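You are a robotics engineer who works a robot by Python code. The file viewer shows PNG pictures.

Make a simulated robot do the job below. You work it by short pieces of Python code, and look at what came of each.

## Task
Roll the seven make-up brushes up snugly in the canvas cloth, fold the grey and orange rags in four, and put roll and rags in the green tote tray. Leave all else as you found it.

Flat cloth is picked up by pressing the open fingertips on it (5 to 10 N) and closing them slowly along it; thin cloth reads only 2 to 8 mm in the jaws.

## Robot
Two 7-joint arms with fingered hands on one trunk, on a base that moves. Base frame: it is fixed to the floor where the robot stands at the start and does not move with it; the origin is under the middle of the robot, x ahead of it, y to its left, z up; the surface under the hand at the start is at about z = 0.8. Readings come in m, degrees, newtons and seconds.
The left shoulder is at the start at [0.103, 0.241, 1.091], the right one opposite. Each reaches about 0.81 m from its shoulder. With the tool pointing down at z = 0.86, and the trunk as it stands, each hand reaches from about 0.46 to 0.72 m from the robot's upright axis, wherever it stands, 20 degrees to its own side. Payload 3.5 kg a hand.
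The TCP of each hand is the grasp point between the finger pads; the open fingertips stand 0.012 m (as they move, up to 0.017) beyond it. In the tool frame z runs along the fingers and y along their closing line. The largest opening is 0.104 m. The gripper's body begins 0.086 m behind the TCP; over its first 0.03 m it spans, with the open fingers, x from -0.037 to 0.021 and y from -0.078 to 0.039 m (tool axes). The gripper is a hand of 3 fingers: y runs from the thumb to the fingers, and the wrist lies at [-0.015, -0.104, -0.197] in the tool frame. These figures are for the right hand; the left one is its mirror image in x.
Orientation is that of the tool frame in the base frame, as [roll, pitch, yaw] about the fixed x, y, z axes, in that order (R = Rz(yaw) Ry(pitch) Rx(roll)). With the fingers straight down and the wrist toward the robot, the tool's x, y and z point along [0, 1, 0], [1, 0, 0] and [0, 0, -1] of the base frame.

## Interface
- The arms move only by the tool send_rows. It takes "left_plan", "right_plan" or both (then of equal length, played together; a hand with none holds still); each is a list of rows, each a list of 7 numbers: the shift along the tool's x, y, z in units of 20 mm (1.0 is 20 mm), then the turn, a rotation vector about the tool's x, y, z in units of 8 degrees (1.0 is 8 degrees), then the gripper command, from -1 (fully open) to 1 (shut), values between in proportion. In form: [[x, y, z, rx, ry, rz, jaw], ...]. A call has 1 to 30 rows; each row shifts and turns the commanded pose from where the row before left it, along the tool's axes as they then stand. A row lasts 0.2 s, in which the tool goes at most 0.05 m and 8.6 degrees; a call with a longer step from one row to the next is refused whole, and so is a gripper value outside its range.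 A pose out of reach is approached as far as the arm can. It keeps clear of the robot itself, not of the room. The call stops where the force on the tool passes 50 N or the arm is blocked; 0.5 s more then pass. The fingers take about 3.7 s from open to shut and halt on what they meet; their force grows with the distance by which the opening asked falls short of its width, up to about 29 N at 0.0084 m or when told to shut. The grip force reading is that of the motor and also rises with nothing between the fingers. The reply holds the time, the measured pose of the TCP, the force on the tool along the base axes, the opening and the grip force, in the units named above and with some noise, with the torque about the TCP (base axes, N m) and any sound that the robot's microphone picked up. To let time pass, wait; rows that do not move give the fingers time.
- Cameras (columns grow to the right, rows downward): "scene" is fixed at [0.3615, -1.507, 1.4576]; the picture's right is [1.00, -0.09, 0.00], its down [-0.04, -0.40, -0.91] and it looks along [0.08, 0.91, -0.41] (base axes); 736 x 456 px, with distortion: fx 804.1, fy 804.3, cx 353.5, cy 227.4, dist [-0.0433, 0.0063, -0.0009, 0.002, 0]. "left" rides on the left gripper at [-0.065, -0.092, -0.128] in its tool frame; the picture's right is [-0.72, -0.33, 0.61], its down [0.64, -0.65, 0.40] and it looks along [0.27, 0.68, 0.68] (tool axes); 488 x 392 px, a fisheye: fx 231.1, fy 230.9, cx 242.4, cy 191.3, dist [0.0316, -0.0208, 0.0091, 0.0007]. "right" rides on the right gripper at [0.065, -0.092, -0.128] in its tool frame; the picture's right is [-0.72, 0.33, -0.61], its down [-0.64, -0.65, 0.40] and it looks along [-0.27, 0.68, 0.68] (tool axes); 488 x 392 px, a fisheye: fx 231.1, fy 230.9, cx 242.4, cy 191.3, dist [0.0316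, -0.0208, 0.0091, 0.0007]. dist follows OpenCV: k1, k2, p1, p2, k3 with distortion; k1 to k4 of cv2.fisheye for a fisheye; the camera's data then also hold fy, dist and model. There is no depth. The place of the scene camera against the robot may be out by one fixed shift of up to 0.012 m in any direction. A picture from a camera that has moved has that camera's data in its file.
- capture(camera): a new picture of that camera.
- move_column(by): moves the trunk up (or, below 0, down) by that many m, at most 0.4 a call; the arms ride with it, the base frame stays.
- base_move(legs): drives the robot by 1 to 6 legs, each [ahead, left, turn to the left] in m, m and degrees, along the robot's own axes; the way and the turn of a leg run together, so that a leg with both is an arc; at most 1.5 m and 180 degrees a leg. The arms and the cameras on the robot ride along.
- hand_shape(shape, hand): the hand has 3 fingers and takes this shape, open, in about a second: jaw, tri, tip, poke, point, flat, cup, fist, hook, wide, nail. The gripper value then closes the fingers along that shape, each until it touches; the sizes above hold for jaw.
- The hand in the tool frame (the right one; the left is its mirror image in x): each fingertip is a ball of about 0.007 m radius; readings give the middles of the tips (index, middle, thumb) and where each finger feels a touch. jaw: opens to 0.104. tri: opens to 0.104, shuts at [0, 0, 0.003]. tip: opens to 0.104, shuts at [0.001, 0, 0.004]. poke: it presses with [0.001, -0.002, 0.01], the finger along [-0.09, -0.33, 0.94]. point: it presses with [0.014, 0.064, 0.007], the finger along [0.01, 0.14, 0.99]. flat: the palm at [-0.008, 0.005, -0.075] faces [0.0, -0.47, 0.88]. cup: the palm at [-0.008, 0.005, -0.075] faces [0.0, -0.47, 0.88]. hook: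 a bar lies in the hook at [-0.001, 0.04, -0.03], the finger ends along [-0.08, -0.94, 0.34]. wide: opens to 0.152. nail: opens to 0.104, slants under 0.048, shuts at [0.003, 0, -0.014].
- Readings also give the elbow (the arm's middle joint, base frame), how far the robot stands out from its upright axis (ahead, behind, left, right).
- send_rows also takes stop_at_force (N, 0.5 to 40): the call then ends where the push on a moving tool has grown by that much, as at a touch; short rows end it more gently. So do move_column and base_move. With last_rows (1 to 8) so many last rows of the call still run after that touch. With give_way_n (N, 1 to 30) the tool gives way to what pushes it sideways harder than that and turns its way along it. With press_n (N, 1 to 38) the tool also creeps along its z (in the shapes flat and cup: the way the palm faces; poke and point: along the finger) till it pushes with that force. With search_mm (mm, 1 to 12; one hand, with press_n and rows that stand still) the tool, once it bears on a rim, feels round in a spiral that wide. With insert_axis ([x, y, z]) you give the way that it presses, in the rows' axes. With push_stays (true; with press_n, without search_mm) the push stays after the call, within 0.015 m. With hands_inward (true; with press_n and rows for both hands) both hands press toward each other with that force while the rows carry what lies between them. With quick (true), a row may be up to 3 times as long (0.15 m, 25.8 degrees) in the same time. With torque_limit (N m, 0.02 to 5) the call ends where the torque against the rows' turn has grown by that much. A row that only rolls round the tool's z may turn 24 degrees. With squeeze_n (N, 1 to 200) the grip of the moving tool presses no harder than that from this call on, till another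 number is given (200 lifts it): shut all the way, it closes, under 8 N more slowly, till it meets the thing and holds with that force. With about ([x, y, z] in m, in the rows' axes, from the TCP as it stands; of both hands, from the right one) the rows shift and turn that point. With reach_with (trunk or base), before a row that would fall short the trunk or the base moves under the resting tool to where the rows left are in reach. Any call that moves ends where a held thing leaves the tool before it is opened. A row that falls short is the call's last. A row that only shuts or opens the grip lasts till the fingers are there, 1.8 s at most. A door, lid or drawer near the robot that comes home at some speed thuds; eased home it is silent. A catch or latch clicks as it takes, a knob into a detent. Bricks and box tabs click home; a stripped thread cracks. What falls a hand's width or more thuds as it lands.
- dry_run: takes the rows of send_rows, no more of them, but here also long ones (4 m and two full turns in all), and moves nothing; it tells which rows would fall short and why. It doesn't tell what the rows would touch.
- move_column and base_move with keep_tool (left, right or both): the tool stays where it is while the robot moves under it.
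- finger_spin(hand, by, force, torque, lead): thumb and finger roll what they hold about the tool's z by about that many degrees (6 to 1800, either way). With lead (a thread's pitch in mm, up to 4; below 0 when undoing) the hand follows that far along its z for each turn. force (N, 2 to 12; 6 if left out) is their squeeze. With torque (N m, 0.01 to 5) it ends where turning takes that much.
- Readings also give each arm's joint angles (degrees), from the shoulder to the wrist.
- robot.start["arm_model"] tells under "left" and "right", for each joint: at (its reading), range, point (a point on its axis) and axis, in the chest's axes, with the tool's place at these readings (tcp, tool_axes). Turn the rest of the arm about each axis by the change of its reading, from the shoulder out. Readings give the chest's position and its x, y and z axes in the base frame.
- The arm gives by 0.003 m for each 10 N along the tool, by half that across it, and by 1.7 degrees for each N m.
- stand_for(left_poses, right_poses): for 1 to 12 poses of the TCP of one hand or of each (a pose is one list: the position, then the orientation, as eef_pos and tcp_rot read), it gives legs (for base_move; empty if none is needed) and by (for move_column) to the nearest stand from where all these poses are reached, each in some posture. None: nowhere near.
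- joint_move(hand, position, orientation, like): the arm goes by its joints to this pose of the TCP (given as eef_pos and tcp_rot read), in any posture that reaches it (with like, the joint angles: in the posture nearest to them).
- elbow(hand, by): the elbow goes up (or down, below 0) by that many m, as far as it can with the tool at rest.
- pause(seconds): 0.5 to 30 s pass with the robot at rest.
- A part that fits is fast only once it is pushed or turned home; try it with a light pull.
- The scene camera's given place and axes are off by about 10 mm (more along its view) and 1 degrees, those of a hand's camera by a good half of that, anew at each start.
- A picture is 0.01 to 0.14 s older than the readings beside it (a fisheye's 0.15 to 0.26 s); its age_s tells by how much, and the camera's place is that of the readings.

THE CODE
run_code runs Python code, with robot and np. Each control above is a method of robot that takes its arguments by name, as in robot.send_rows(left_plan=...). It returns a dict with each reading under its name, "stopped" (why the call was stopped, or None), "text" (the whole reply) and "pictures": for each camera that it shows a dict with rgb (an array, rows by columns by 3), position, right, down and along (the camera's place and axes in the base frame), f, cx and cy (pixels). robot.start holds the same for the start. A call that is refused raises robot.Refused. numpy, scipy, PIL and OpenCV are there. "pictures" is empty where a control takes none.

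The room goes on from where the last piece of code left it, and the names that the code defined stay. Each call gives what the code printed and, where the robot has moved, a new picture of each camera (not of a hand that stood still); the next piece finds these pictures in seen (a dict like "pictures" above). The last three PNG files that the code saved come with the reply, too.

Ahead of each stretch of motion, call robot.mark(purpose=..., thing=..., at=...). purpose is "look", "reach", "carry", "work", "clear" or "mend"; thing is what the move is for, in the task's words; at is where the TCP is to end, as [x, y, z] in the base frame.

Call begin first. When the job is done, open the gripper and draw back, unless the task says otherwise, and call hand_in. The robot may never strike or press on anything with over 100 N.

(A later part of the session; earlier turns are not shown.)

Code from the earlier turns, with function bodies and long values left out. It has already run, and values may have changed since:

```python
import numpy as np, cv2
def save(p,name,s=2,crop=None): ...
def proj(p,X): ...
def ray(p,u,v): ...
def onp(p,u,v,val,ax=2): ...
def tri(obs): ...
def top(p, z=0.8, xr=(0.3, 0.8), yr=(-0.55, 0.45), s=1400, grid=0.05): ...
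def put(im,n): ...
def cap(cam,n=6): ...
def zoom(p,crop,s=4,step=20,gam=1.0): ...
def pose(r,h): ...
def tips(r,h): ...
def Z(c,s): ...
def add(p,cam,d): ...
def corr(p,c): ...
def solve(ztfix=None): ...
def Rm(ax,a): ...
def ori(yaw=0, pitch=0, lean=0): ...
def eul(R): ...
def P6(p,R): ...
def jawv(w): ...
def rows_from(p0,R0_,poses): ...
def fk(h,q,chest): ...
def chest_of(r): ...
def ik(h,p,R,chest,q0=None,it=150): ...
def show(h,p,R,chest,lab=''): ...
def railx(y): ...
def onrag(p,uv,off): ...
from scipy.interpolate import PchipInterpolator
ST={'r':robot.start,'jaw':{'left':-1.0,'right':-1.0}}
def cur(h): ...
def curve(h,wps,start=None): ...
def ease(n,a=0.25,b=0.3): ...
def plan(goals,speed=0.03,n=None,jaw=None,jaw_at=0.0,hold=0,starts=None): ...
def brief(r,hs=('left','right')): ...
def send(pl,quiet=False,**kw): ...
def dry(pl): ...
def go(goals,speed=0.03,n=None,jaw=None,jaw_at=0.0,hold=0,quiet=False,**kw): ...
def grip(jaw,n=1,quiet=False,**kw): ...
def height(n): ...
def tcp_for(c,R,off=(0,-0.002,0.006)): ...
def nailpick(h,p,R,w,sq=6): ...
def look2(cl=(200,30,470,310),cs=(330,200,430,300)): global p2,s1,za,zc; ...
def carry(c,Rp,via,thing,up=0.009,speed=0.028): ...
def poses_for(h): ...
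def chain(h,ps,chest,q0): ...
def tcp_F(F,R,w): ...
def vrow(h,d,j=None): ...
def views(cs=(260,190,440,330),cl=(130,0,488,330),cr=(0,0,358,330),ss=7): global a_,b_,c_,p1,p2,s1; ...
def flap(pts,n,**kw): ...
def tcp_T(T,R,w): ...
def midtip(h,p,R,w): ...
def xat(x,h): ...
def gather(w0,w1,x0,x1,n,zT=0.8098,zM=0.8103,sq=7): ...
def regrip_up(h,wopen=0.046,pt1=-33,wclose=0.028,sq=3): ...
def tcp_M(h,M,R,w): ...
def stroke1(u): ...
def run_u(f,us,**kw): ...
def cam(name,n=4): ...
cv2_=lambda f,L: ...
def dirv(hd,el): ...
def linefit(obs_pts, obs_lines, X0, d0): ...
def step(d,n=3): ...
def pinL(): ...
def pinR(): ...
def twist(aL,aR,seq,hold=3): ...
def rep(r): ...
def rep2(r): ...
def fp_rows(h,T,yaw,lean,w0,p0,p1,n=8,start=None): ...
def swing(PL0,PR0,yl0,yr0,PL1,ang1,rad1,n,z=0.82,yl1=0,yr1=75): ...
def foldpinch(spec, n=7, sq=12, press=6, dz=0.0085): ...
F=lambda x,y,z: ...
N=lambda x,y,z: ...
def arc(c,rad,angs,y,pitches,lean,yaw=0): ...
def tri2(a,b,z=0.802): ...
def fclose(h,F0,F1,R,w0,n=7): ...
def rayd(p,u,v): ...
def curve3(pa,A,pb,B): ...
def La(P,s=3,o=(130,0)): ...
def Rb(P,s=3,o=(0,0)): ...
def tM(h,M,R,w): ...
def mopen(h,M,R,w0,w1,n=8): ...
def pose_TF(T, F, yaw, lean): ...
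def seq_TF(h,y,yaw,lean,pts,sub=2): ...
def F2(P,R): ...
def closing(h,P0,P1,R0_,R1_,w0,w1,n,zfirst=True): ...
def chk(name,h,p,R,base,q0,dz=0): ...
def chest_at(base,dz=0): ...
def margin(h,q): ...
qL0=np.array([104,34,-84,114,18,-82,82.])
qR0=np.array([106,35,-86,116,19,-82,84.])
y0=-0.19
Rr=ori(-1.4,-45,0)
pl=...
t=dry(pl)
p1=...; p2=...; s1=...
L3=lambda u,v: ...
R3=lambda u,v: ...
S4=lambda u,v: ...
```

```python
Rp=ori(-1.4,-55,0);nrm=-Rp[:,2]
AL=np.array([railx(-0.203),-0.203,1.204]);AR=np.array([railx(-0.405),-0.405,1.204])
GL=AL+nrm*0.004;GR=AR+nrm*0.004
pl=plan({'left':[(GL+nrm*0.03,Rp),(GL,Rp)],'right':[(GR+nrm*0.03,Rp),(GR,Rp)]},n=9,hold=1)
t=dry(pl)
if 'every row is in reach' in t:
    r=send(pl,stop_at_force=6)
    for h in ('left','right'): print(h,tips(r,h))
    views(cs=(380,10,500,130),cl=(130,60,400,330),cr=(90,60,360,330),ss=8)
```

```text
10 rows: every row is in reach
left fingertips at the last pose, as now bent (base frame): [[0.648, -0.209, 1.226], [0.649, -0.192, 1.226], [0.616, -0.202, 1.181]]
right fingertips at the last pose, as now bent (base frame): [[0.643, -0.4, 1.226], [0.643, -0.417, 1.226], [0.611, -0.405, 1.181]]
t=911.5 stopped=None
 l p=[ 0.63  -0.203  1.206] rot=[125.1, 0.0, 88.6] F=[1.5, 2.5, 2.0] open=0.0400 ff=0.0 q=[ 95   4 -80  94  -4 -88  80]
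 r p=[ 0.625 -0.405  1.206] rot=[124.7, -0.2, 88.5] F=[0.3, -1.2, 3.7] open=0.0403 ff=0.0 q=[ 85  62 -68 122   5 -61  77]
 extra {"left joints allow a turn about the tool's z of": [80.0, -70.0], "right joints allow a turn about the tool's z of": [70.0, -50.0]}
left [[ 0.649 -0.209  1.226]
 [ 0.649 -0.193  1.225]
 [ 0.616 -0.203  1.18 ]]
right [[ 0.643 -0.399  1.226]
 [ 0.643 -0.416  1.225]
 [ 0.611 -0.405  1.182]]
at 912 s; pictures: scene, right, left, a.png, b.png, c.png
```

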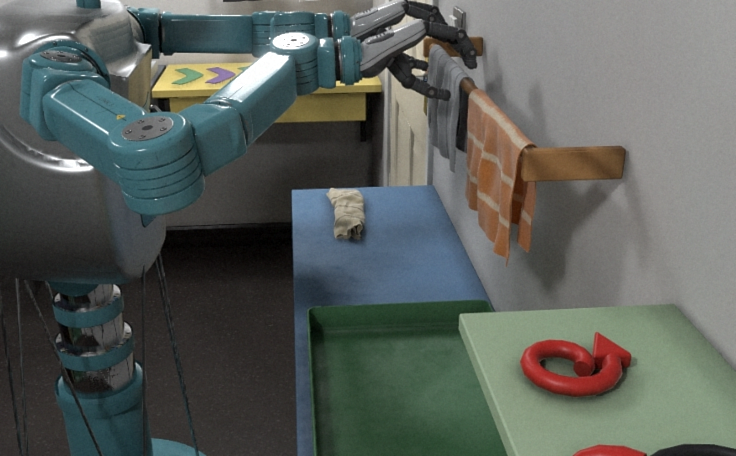

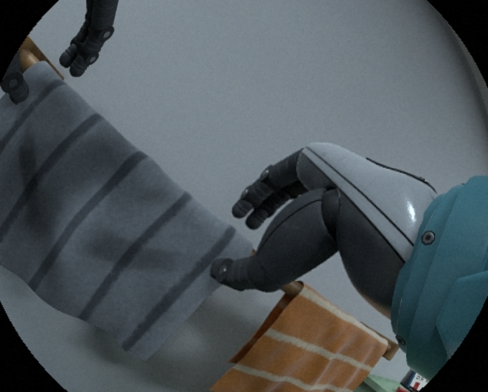

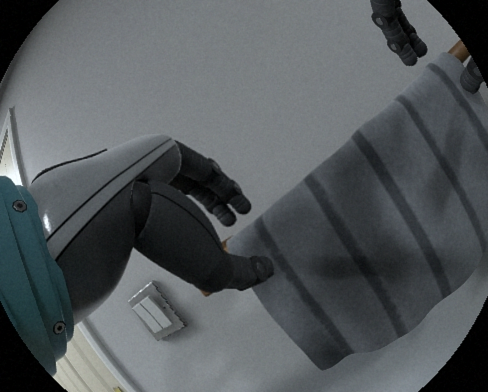

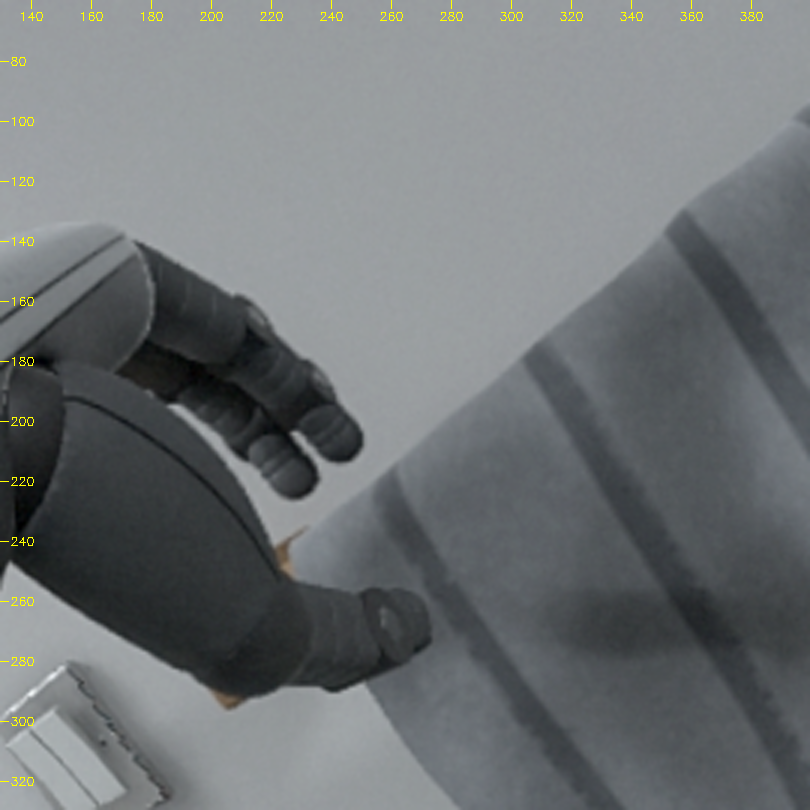

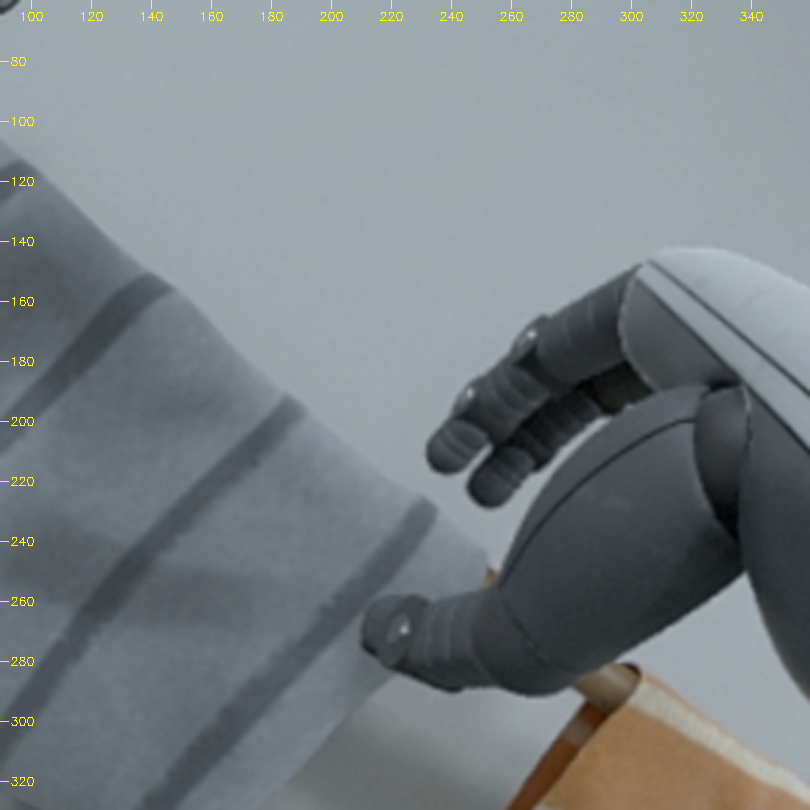

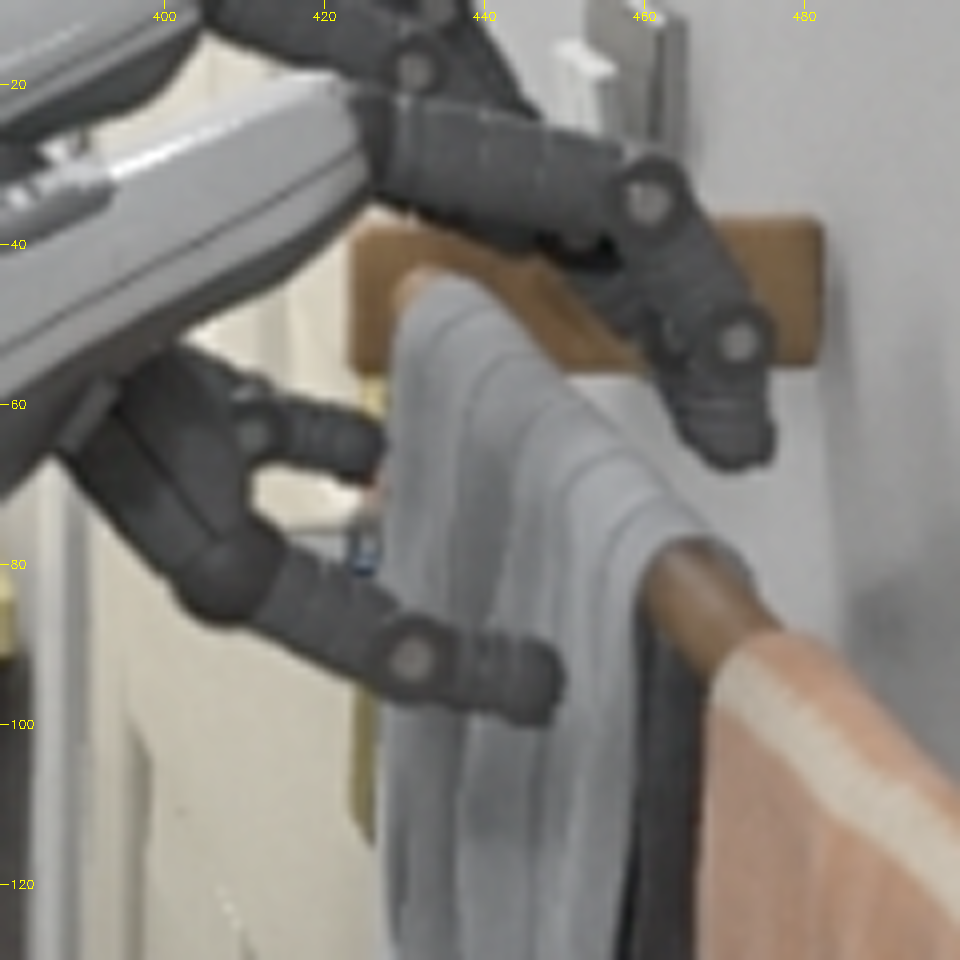

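```python
T=tips(ST['r'],'right');print(proj(s1,T), proj(s1,tips(ST['r'],'left')))
def ony(p,u,v,y):
    o,d=rayd(p,u,v);return o+d*(y-o[1])/d[1]
print('mid tip',ony(s1,470.3,62.3,T[1][1]),T[1]);print('thumb',ony(s1,444.5,94.5,T[2][1]),T[2])
print('rail centre',ony(s1,466,83.5,-0.424),'front',ony(s1,459.3,83.5,-0.424),'top',ony(s1,466,76.8,-0.424))
print('left end',ony(s1,434.5,49,-0.186),'front',ony(s1,428.8,49,-0.186))
```

```text
[[468.37   62.161]
 [471.044  65.226]
 [445.653  94.969]] [[443.834  38.247]
 [442.157  36.825]
 [422.616  65.808]]
mid tip [ 0.641 -0.416  1.229] [ 0.643 -0.416  1.225]
thumb [ 0.61  -0.405  1.182] [ 0.611 -0.405  1.182]
rail centre [ 0.635 -0.424  1.202] front [ 0.625 -0.424  1.202] top [ 0.634 -0.424  1.211]
left end [ 0.639 -0.186  1.204] front [ 0.629 -0.186  1.205]
at 912 s; pictures: none, as the robot has not moved
```

```python
def rail(y): return np.array([0.6395+0.02*(y+0.186),y,1.2015])
AL=rail(-0.204);AR=rail(-0.403)
GL=AL+nrm*0.0035;GR=AR+nrm*0.0035
robot.mark(purpose='work',thing='grey rag',at=[float(a) for a in GR])
pl=plan({'left':[(GL,Rp)],'right':[(GR,Rp)]},n=3,jaw={'left':1.0,'right':1.0},jaw_at=0.5,hold=6)
r=send(pl,squeeze_n=10)
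for h in ('left','right'): print(h,tips(r,h))
views(cs=(380,10,500,130),cl=(130,60,400,330),cr=(90,60,360,330),ss=8)
```

```text
t=913.7 stopped=None
 l p=[ 0.634 -0.203  1.206] rot=[124.9, 0.1, 88.5] F=[0.3, 3.2, 4.5] open=0.0070 ff=10.3 q=[ 94   3 -80  92  -4 -86  80]
 r p=[ 0.631 -0.403  1.207] rot=[124.8, -0.2, 88.5] F=[1.3, -0.6, 8.0] open=0.0067 ff=10.3 q=[ 85  61 -68 121   5 -61  77]
 extra {'left_mean force': [1.34, 2.76, 4.56], 'left_touch': [[-0.0053, 0.0057, 0.007], None, None], 'right_mean force': [1.57, -0.89, 6.6], 'right_touch': [[0.0071, 0.0051, 0.0066], None, None], "left joints allow a turn about the tool's z of": [80.0, -70.0], "right joints allow a turn about the tool's z of": [70.0, -50.0]}
left [[ 0.645 -0.209  1.213]
 [ 0.647 -0.192  1.214]
 [ 0.627 -0.203  1.19 ]]
right [[ 0.641 -0.396  1.213]
 [ 0.643 -0.415  1.214]
 [ 0.624 -0.403  1.19 ]]
at 915 s; pictures: scene, right, left, a.png, b.png, c.png
```

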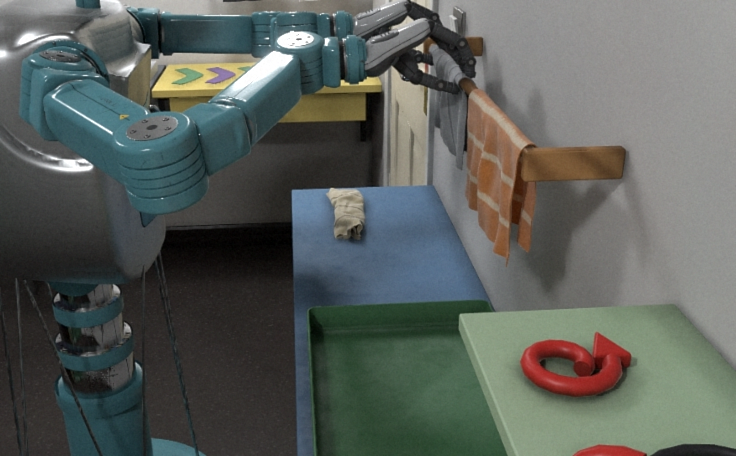

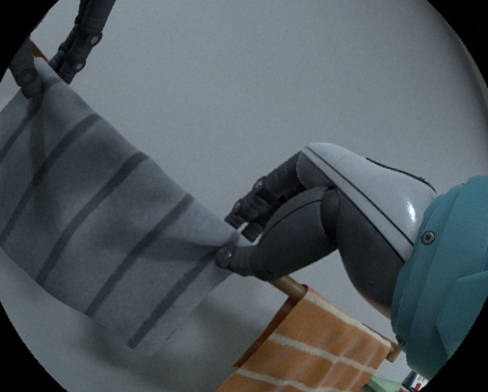

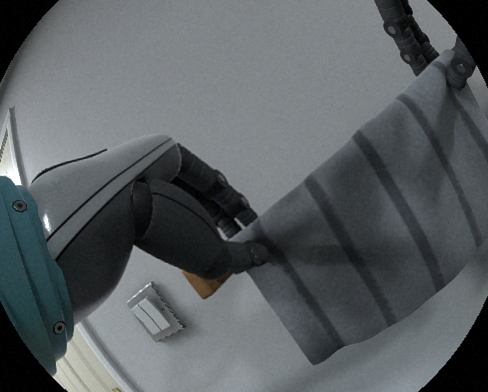

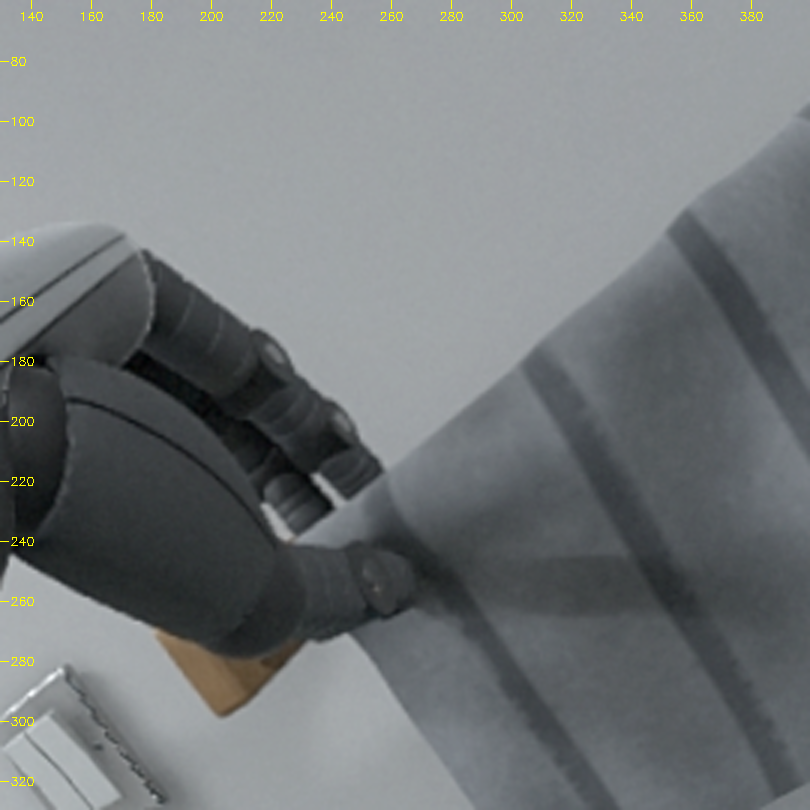

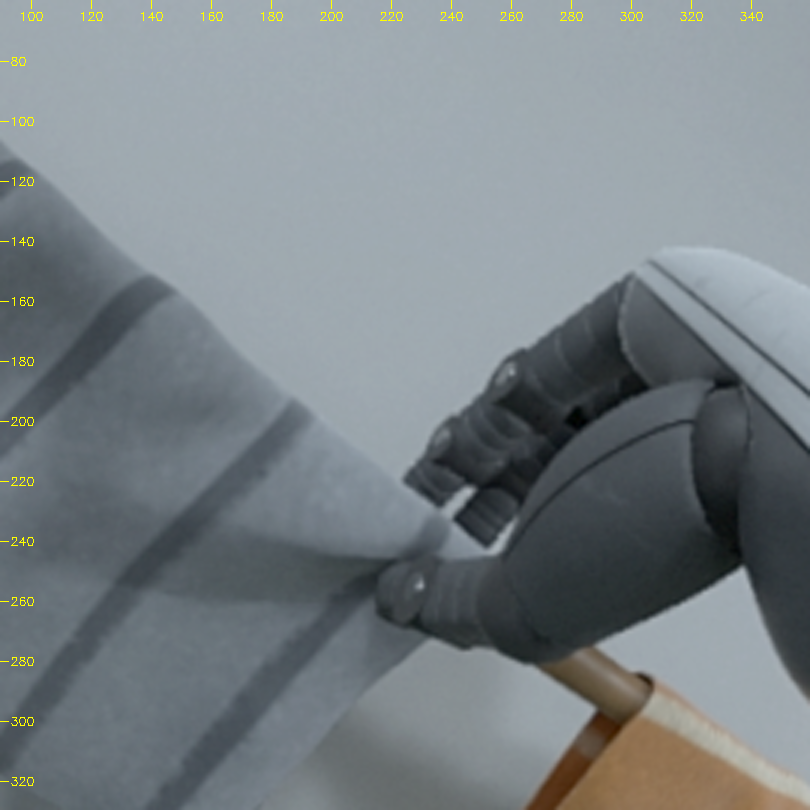

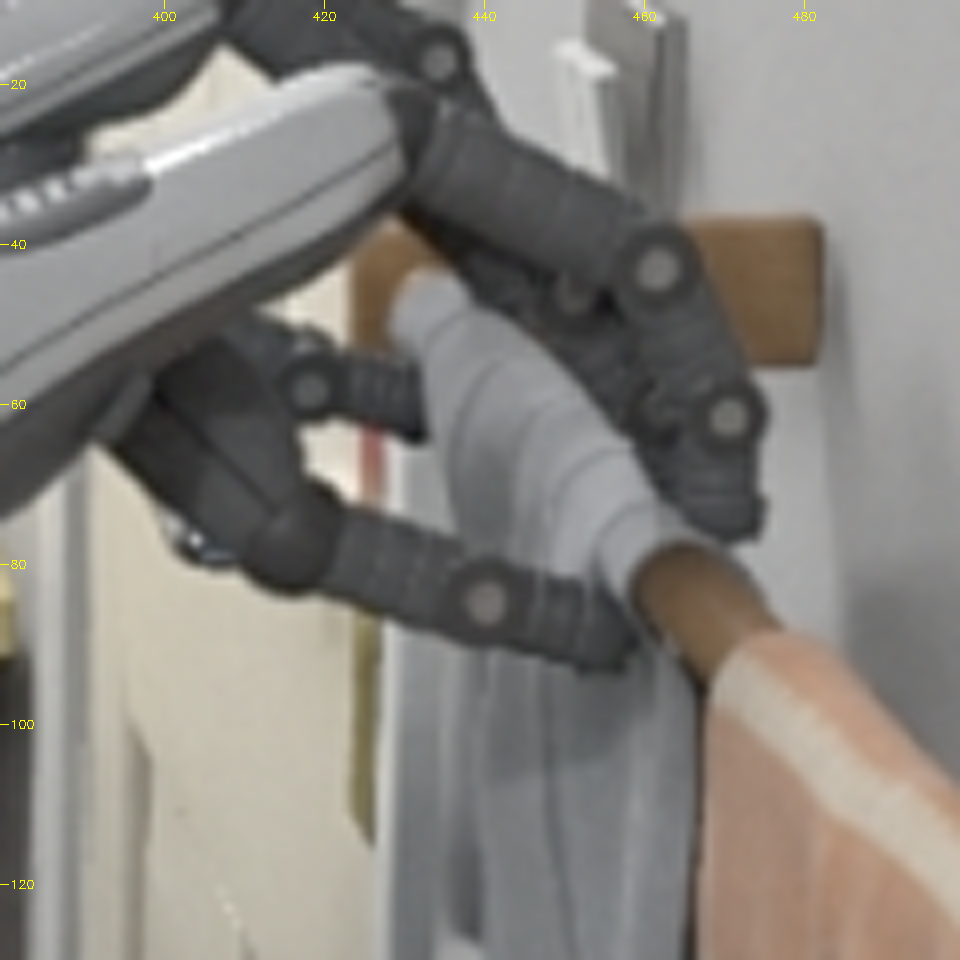

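```python
pl=plan({'left':[(GL+nrm*0.024+[0,0,0.002],Rp)],'right':[(GR+nrm*0.024+[0,0,0.003],Rp)]},n=10,hold=2)
r=send(pl,squeeze_n=12)
for h in ('left','right'): print(h,tips(r,h))
views(cs=(380,10,500,130),cl=(130,60,400,330),cr=(90,60,360,330),ss=8)
```

```text
t=920.1 stopped=None
 l p=[ 0.619 -0.204  1.217] rot=[124.9, 0.1, 88.5] F=[2.1, 2.7, 2.0] open=0.0026 ff=12.1 q=[ 96   3 -80  96  -3 -90  80]
 r p=[ 0.614 -0.403  1.217] rot=[125.1, 0.3, 88.4] F=[2.1, -0.9, 3.9] open=0.0007 ff=12.0 q=[ 86  62 -67 124   8 -63  75]
 extra {'left_mean force': [2.25, 2.75, 2.22], 'right_mean force': [2.05, -1.03, 3.84], "left joints allow a turn about the tool's z of": [170.0, -60.0], "right joints allow a turn about the tool's z of": [100.0, -50.0]}
left [[ 0.626 -0.21   1.221]
 [ 0.627 -0.194  1.221]
 [ 0.616 -0.205  1.21 ]]
right [[ 0.62  -0.395  1.217]
 [ 0.618 -0.413  1.219]
 [ 0.61  -0.402  1.208]]
at 921 s; pictures: scene, right, left, a.png, b.png, c.png
```

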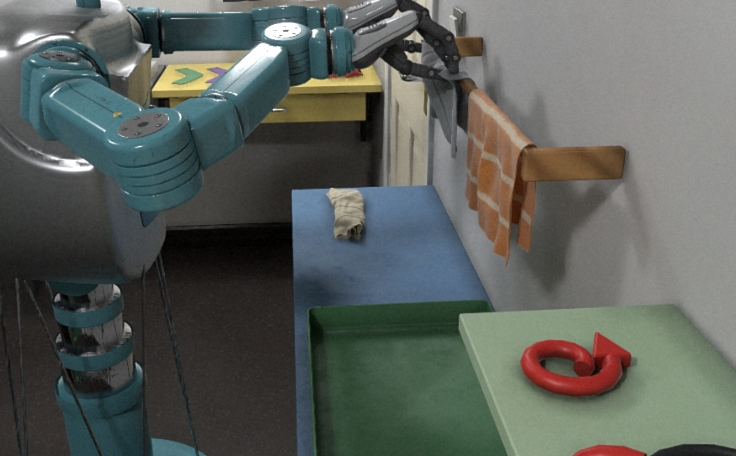

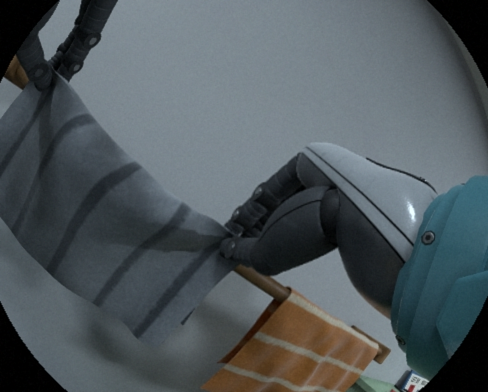

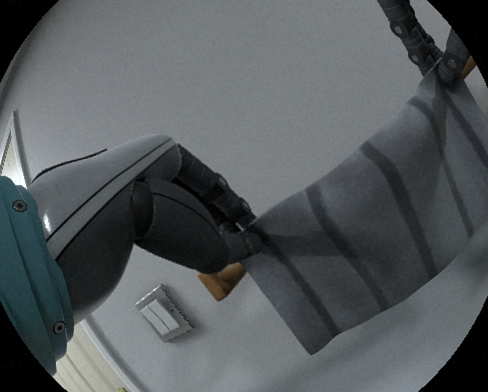

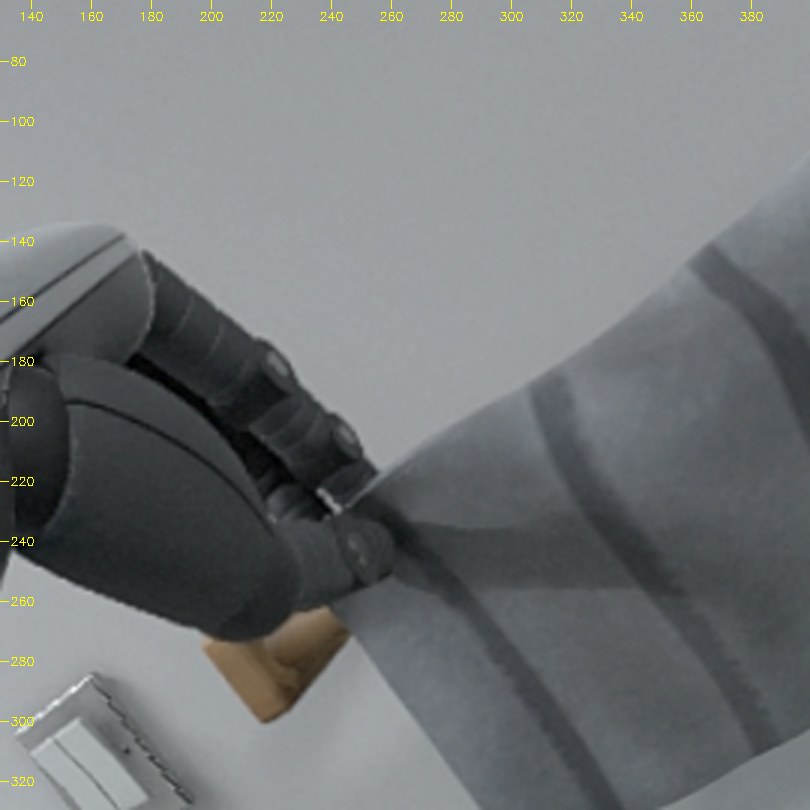

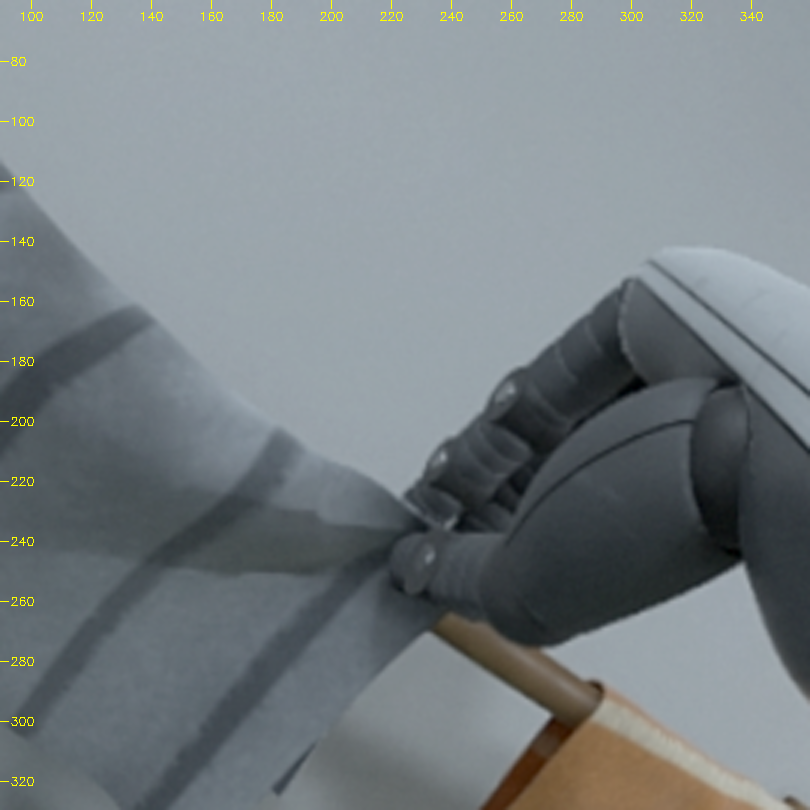

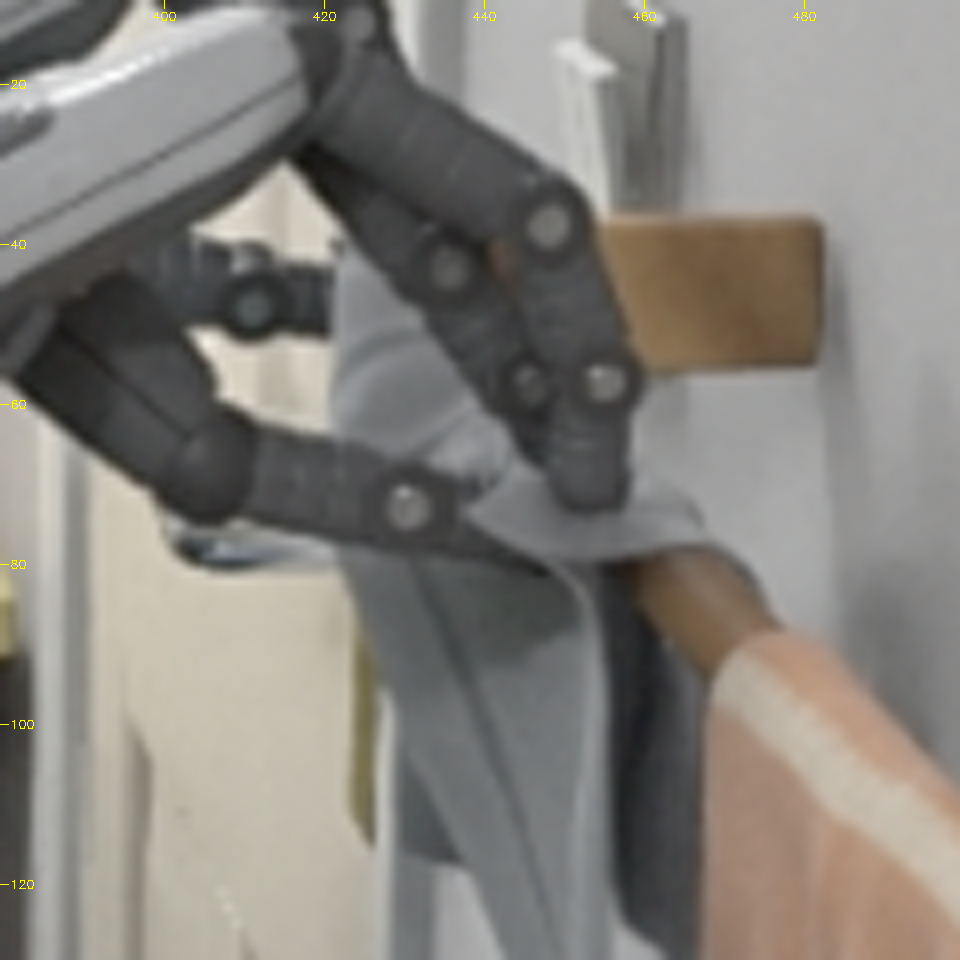

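```python
robot.mark(purpose='carry',thing='grey rag',at=[0.52,-0.39,1.27])
pl=plan({'left':[(np.array([0.59,-0.202,1.262]),ori(-1,-50,0)),(np.array([0.54,-0.196,1.295]),ori(1,-42,0)),(np.array([0.505,-0.185,1.275]),ori(5,-35,0))],
         'right':[(np.array([0.585,-0.404,1.262]),ori(-1,-50,0)),(np.array([0.54,-0.398,1.295]),ori(1,-42,0)),(np.array([0.52,-0.387,1.275]),ori(5,-35,0))]},n=13,hold=1)
t=dry(pl)
if 'every row is in reach' in t:
    r=send(pl)
    views(cs=(320,0,500,180),cl=(130,0,488,392),cr=(0,0,358,392),ss=6)
```

```text
14 rows: every row is in reach
left fingertips at the last pose, as now bent (base frame): [[0.513, -0.19, 1.276], [0.513, -0.173, 1.277], [0.5, -0.185, 1.27]]
right fingertips at the last pose, as now bent (base frame): [[0.525, -0.382, 1.274], [0.527, -0.397, 1.276], [0.514, -0.387, 1.269]]
t=924.2 stopped=None
 l p=[ 0.504 -0.185  1.275] rot=[145.3, -0.2, 95.0] F=[0.8, 1.9, 2.0] open=0.0026 ff=12.2 q=[ 115    0  -70  102   35 -115   82]
 r p=[ 0.52  -0.388  1.275] rot=[145.2, 0.0, 95.5] F=[1.5, -0.3, 2.5] open=0.0004 ff=12.2 q=[107  64 -59 127  57 -78  56]
 extra {"left joints allow a turn about the tool's z of": [170.0, -80.0], "right joints allow a turn about the tool's z of": [120.0, -210.0]}
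at 925 s; pictures: scene, right, left, a.png, b.png, c.png
```

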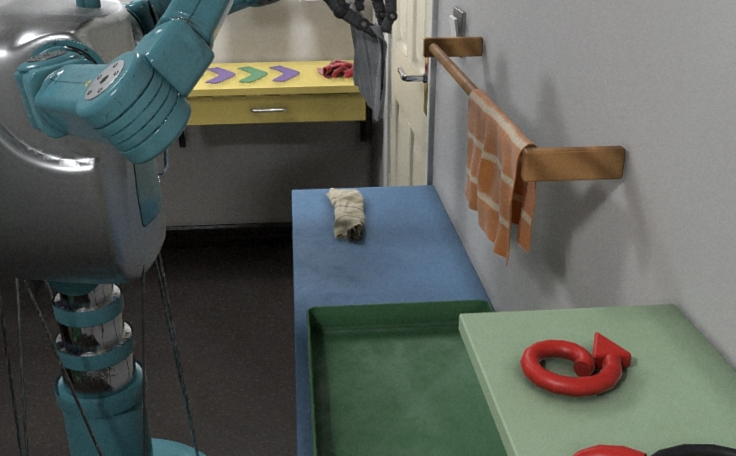

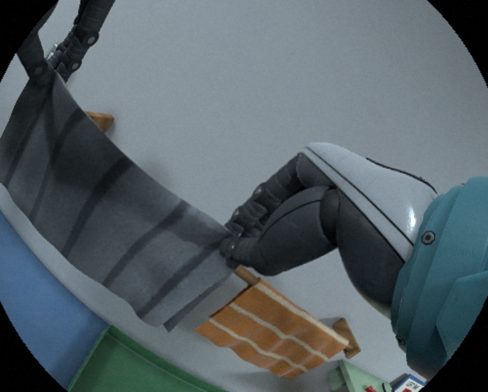

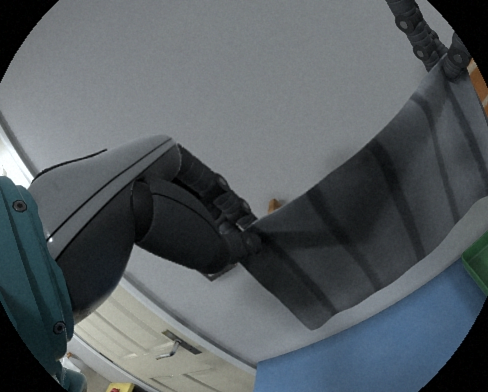

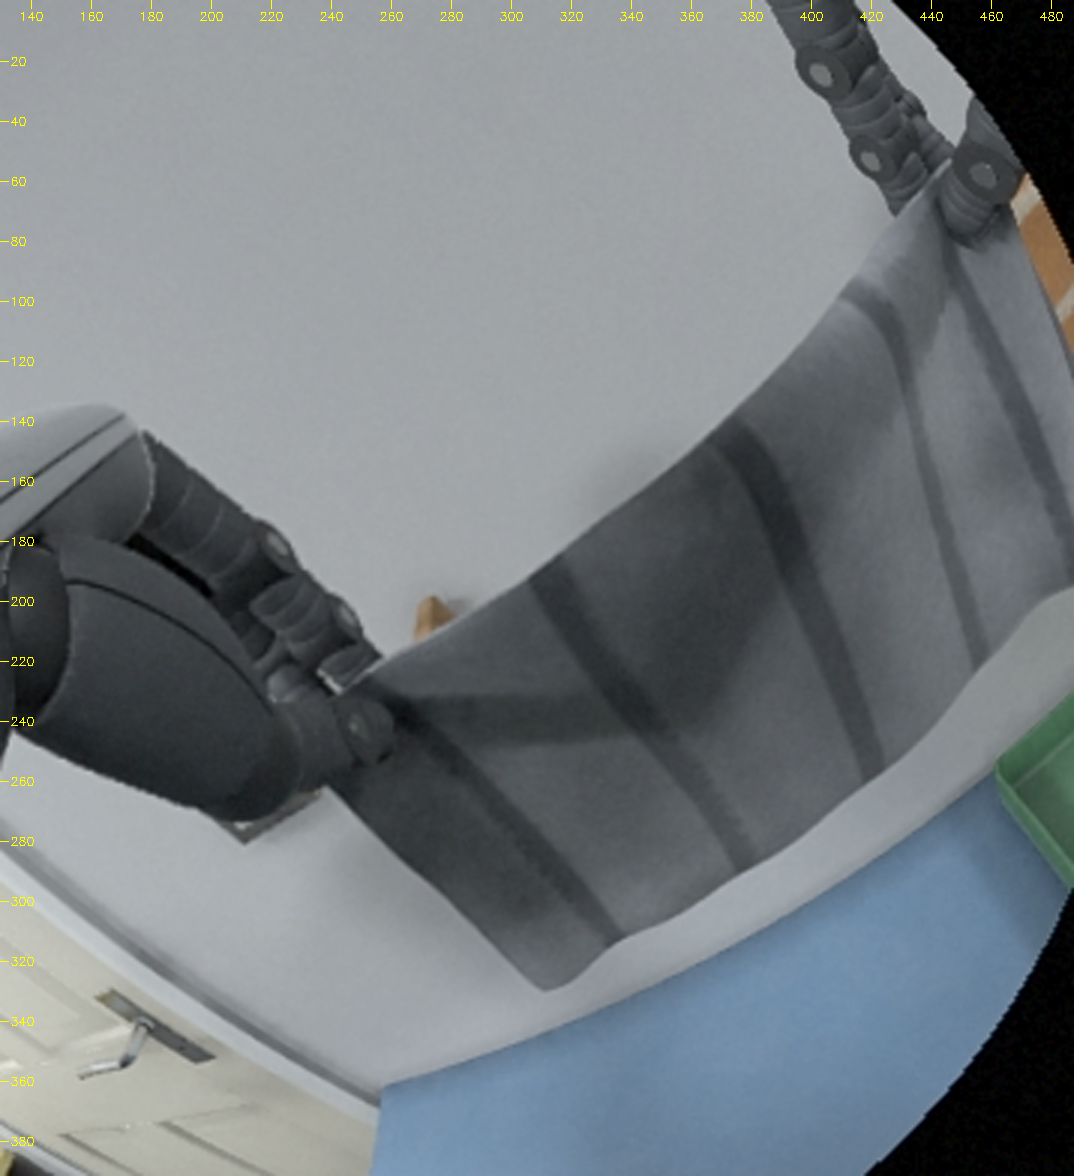

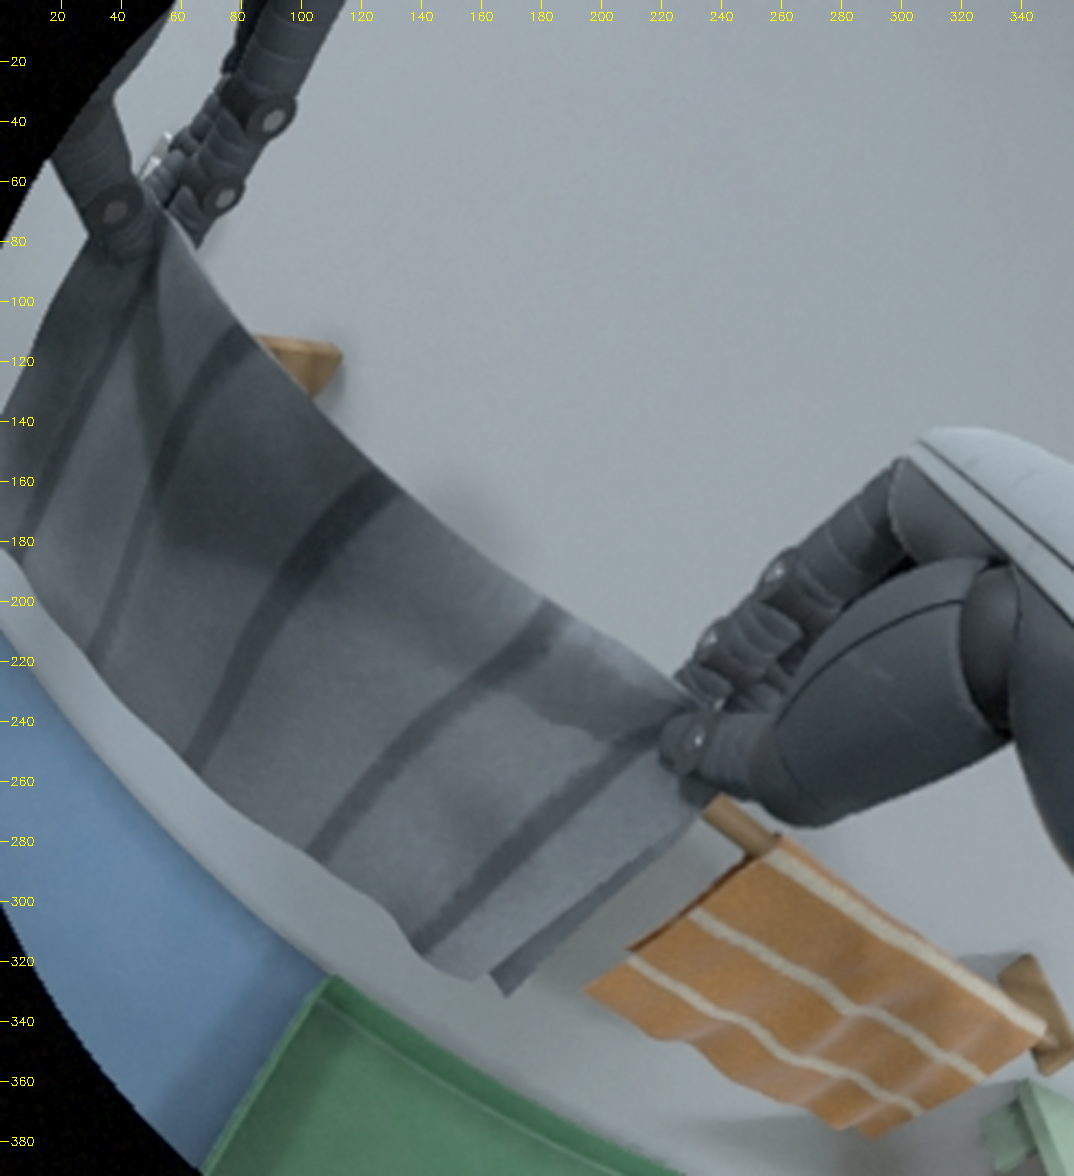

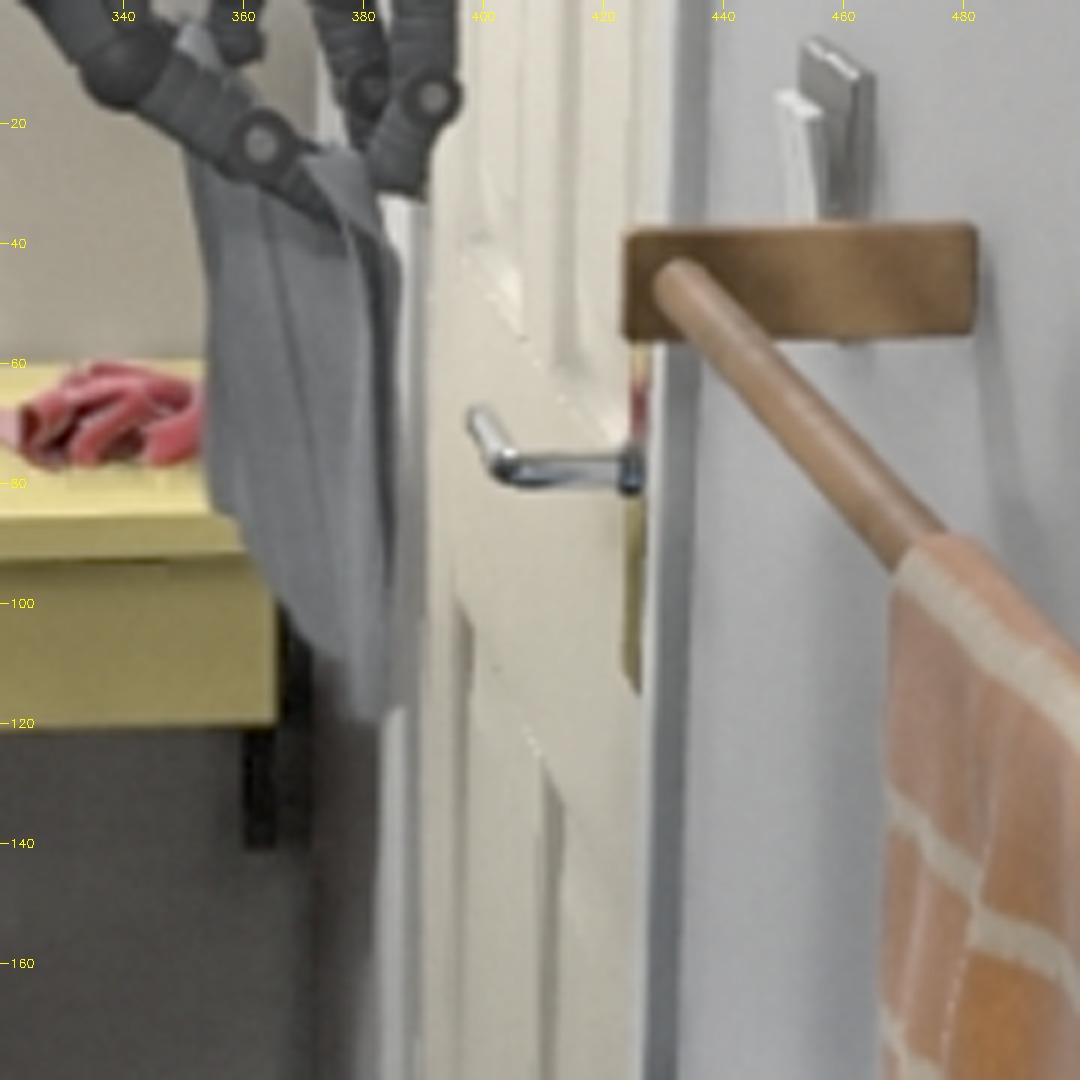

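```python
def pair(c,th,D,yl,yr,pl_,pr_,ll=0,lr=0):
    d=np.array([np.sin(np.radians(th)),-np.cos(np.radians(th)),0])*D/2;c=np.array(c,float)
    return (c-d,ori(yl,pl_,ll)),(c+d,ori(yr,pr_,lr))
def pairs(L):
    W=[pair(*a) for a in L];return {'left':[w[0] for w in W],'right':[w[1] for w in W]}
D=0.204;cx=0.4985
L1=[((0.50,-0.25,1.21),20,D,10,14,-24,-30),((0.50,-0.19,1.12),45,D,20,30,-12,-26),((0.50,-0.12,1.02),70,D,32,48,-3,-24),((cx,-0.075,0.955),88.5,D,42,60,0,-22)]
L2=[((cx,-0.085,0.932),88.5,D,42,60,0,-22),((cx,-0.15,0.872),88.5,D,42,60,0,-20),((cx,-0.215,0.822),88.5,D,42,60,0,-18)]
plA=plan(pairs(L1),speed=0.035)
t=dry(plA)
plAB=plan(pairs(L1+L2),n=28)
t=dry(plAB)
```

```text
17 rows: every row is in reach
left fingertips at the last pose, as now bent (base frame): [[0.407, -0.073, 0.951], [0.397, -0.059, 0.951], [0.392, -0.078, 0.953]]
right fingertips at the last pose, as now bent (base frame): [[0.6, -0.07, 0.953], [0.613, -0.077, 0.955], [0.597, -0.083, 0.95]]
28 rows: every row is in reach
left fingertips at the last pose, as now bent (base frame): [[0.407, -0.213, 0.818], [0.397, -0.199, 0.818], [0.392, -0.217, 0.82]]
right fingertips at the last pose, as now bent (base frame): [[0.599, -0.21, 0.82], [0.613, -0.217, 0.821], [0.596, -0.223, 0.818]]
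at 925 s; pictures: scene
```

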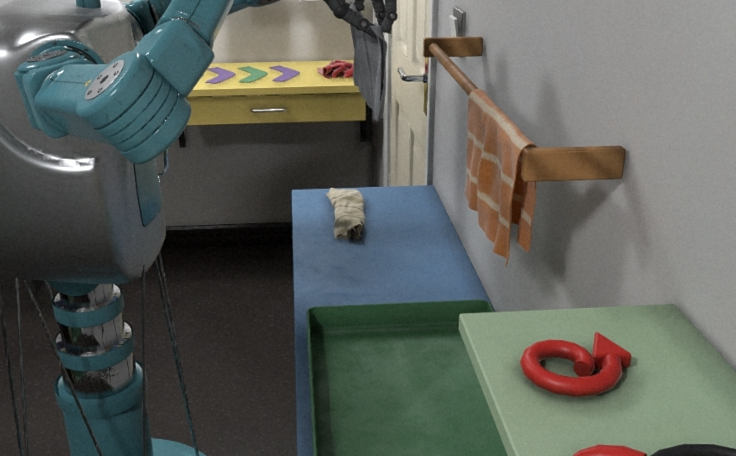

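```python
def pairplan(L,n,hold=0):
    A=np.array([[*a[0],*a[1:7],*(a[7:9] if len(a)>7 else (0,0))] for a in L],float)
    d=np.linalg.norm(np.diff(A[:,:3],axis=0),axis=1)+np.abs(np.diff(A[:,3]))*0.0018+1e-5
    s=np.r_[0,np.cumsum(d)];f=PchipInterpolator(s/s[-1],A)
    W=[pair(v[:3],*v[3:]) for v in f(np.minimum(ease(n),1))];W+=[W[-1]]*hold
    return {h+'_plan':rows_from(*cur(h),[(*w[i],ST['jaw'][h]) for w in W]) for i,h in enumerate(('left','right'))}
pc=(cur('left')[0]+cur('right')[0])/2
plA=pairplan([(pc,4.4,0.2035,5,5,-35,-35)]+L1,18,hold=1)
print([np.linalg.norm(np.array(v)[:,:3],axis=1).max() for v in plA.values()],[np.linalg.norm(np.array(v)[:,3:6],axis=1).max() for v in plA.values()])
t=dry(plA)
if 'every row is in reach' in t:
    robot.mark(purpose='carry',thing='grey rag',at=[0.60,-0.078,0.955])
    r=send(plA)
    views(cs=(260,100,460,300),cl=(130,0,488,392),cr=(0,0,358,392),ss=5)
```

```text
[np.float64(1.3739586654242935), np.float64(1.7119012395029363)] [np.float64(0.5105447162128355), np.float64(0.5239005935145954)]
19 rows: every row is in reach
left fingertips at the last pose, as now bent (base frame): [[0.406, -0.073, 0.951], [0.397, -0.059, 0.951], [0.392, -0.078, 0.953]]
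right fingertips at the last pose, as now bent (base frame): [[0.6, -0.07, 0.954], [0.613, -0.077, 0.955], [0.597, -0.083, 0.951]]
t=928.8 stopped=None
 l p=[ 0.398 -0.072  0.955] rot=[179.5, 0.1, 132.1] F=[0.5, 0.6, 0.6] open=0.0022 ff=12.6 q=[ 114    7 -113  122   77  -98  155]
 r p=[ 0.602 -0.077  0.956] rot=[158.0, -0.1, 149.5] F=[0.4, 0.3, 1.9] open=0.0004 ff=11.9 q=[ 82  20 -85  78  78 -28  -2]
 extra {"left joints allow a turn about the tool's z of": [110.0, -30.0], "right joints allow a turn about the tool's z of": [0.0, 0.0]}
at 929 s; pictures: scene, right, left, a.png, b.png, c.png
```

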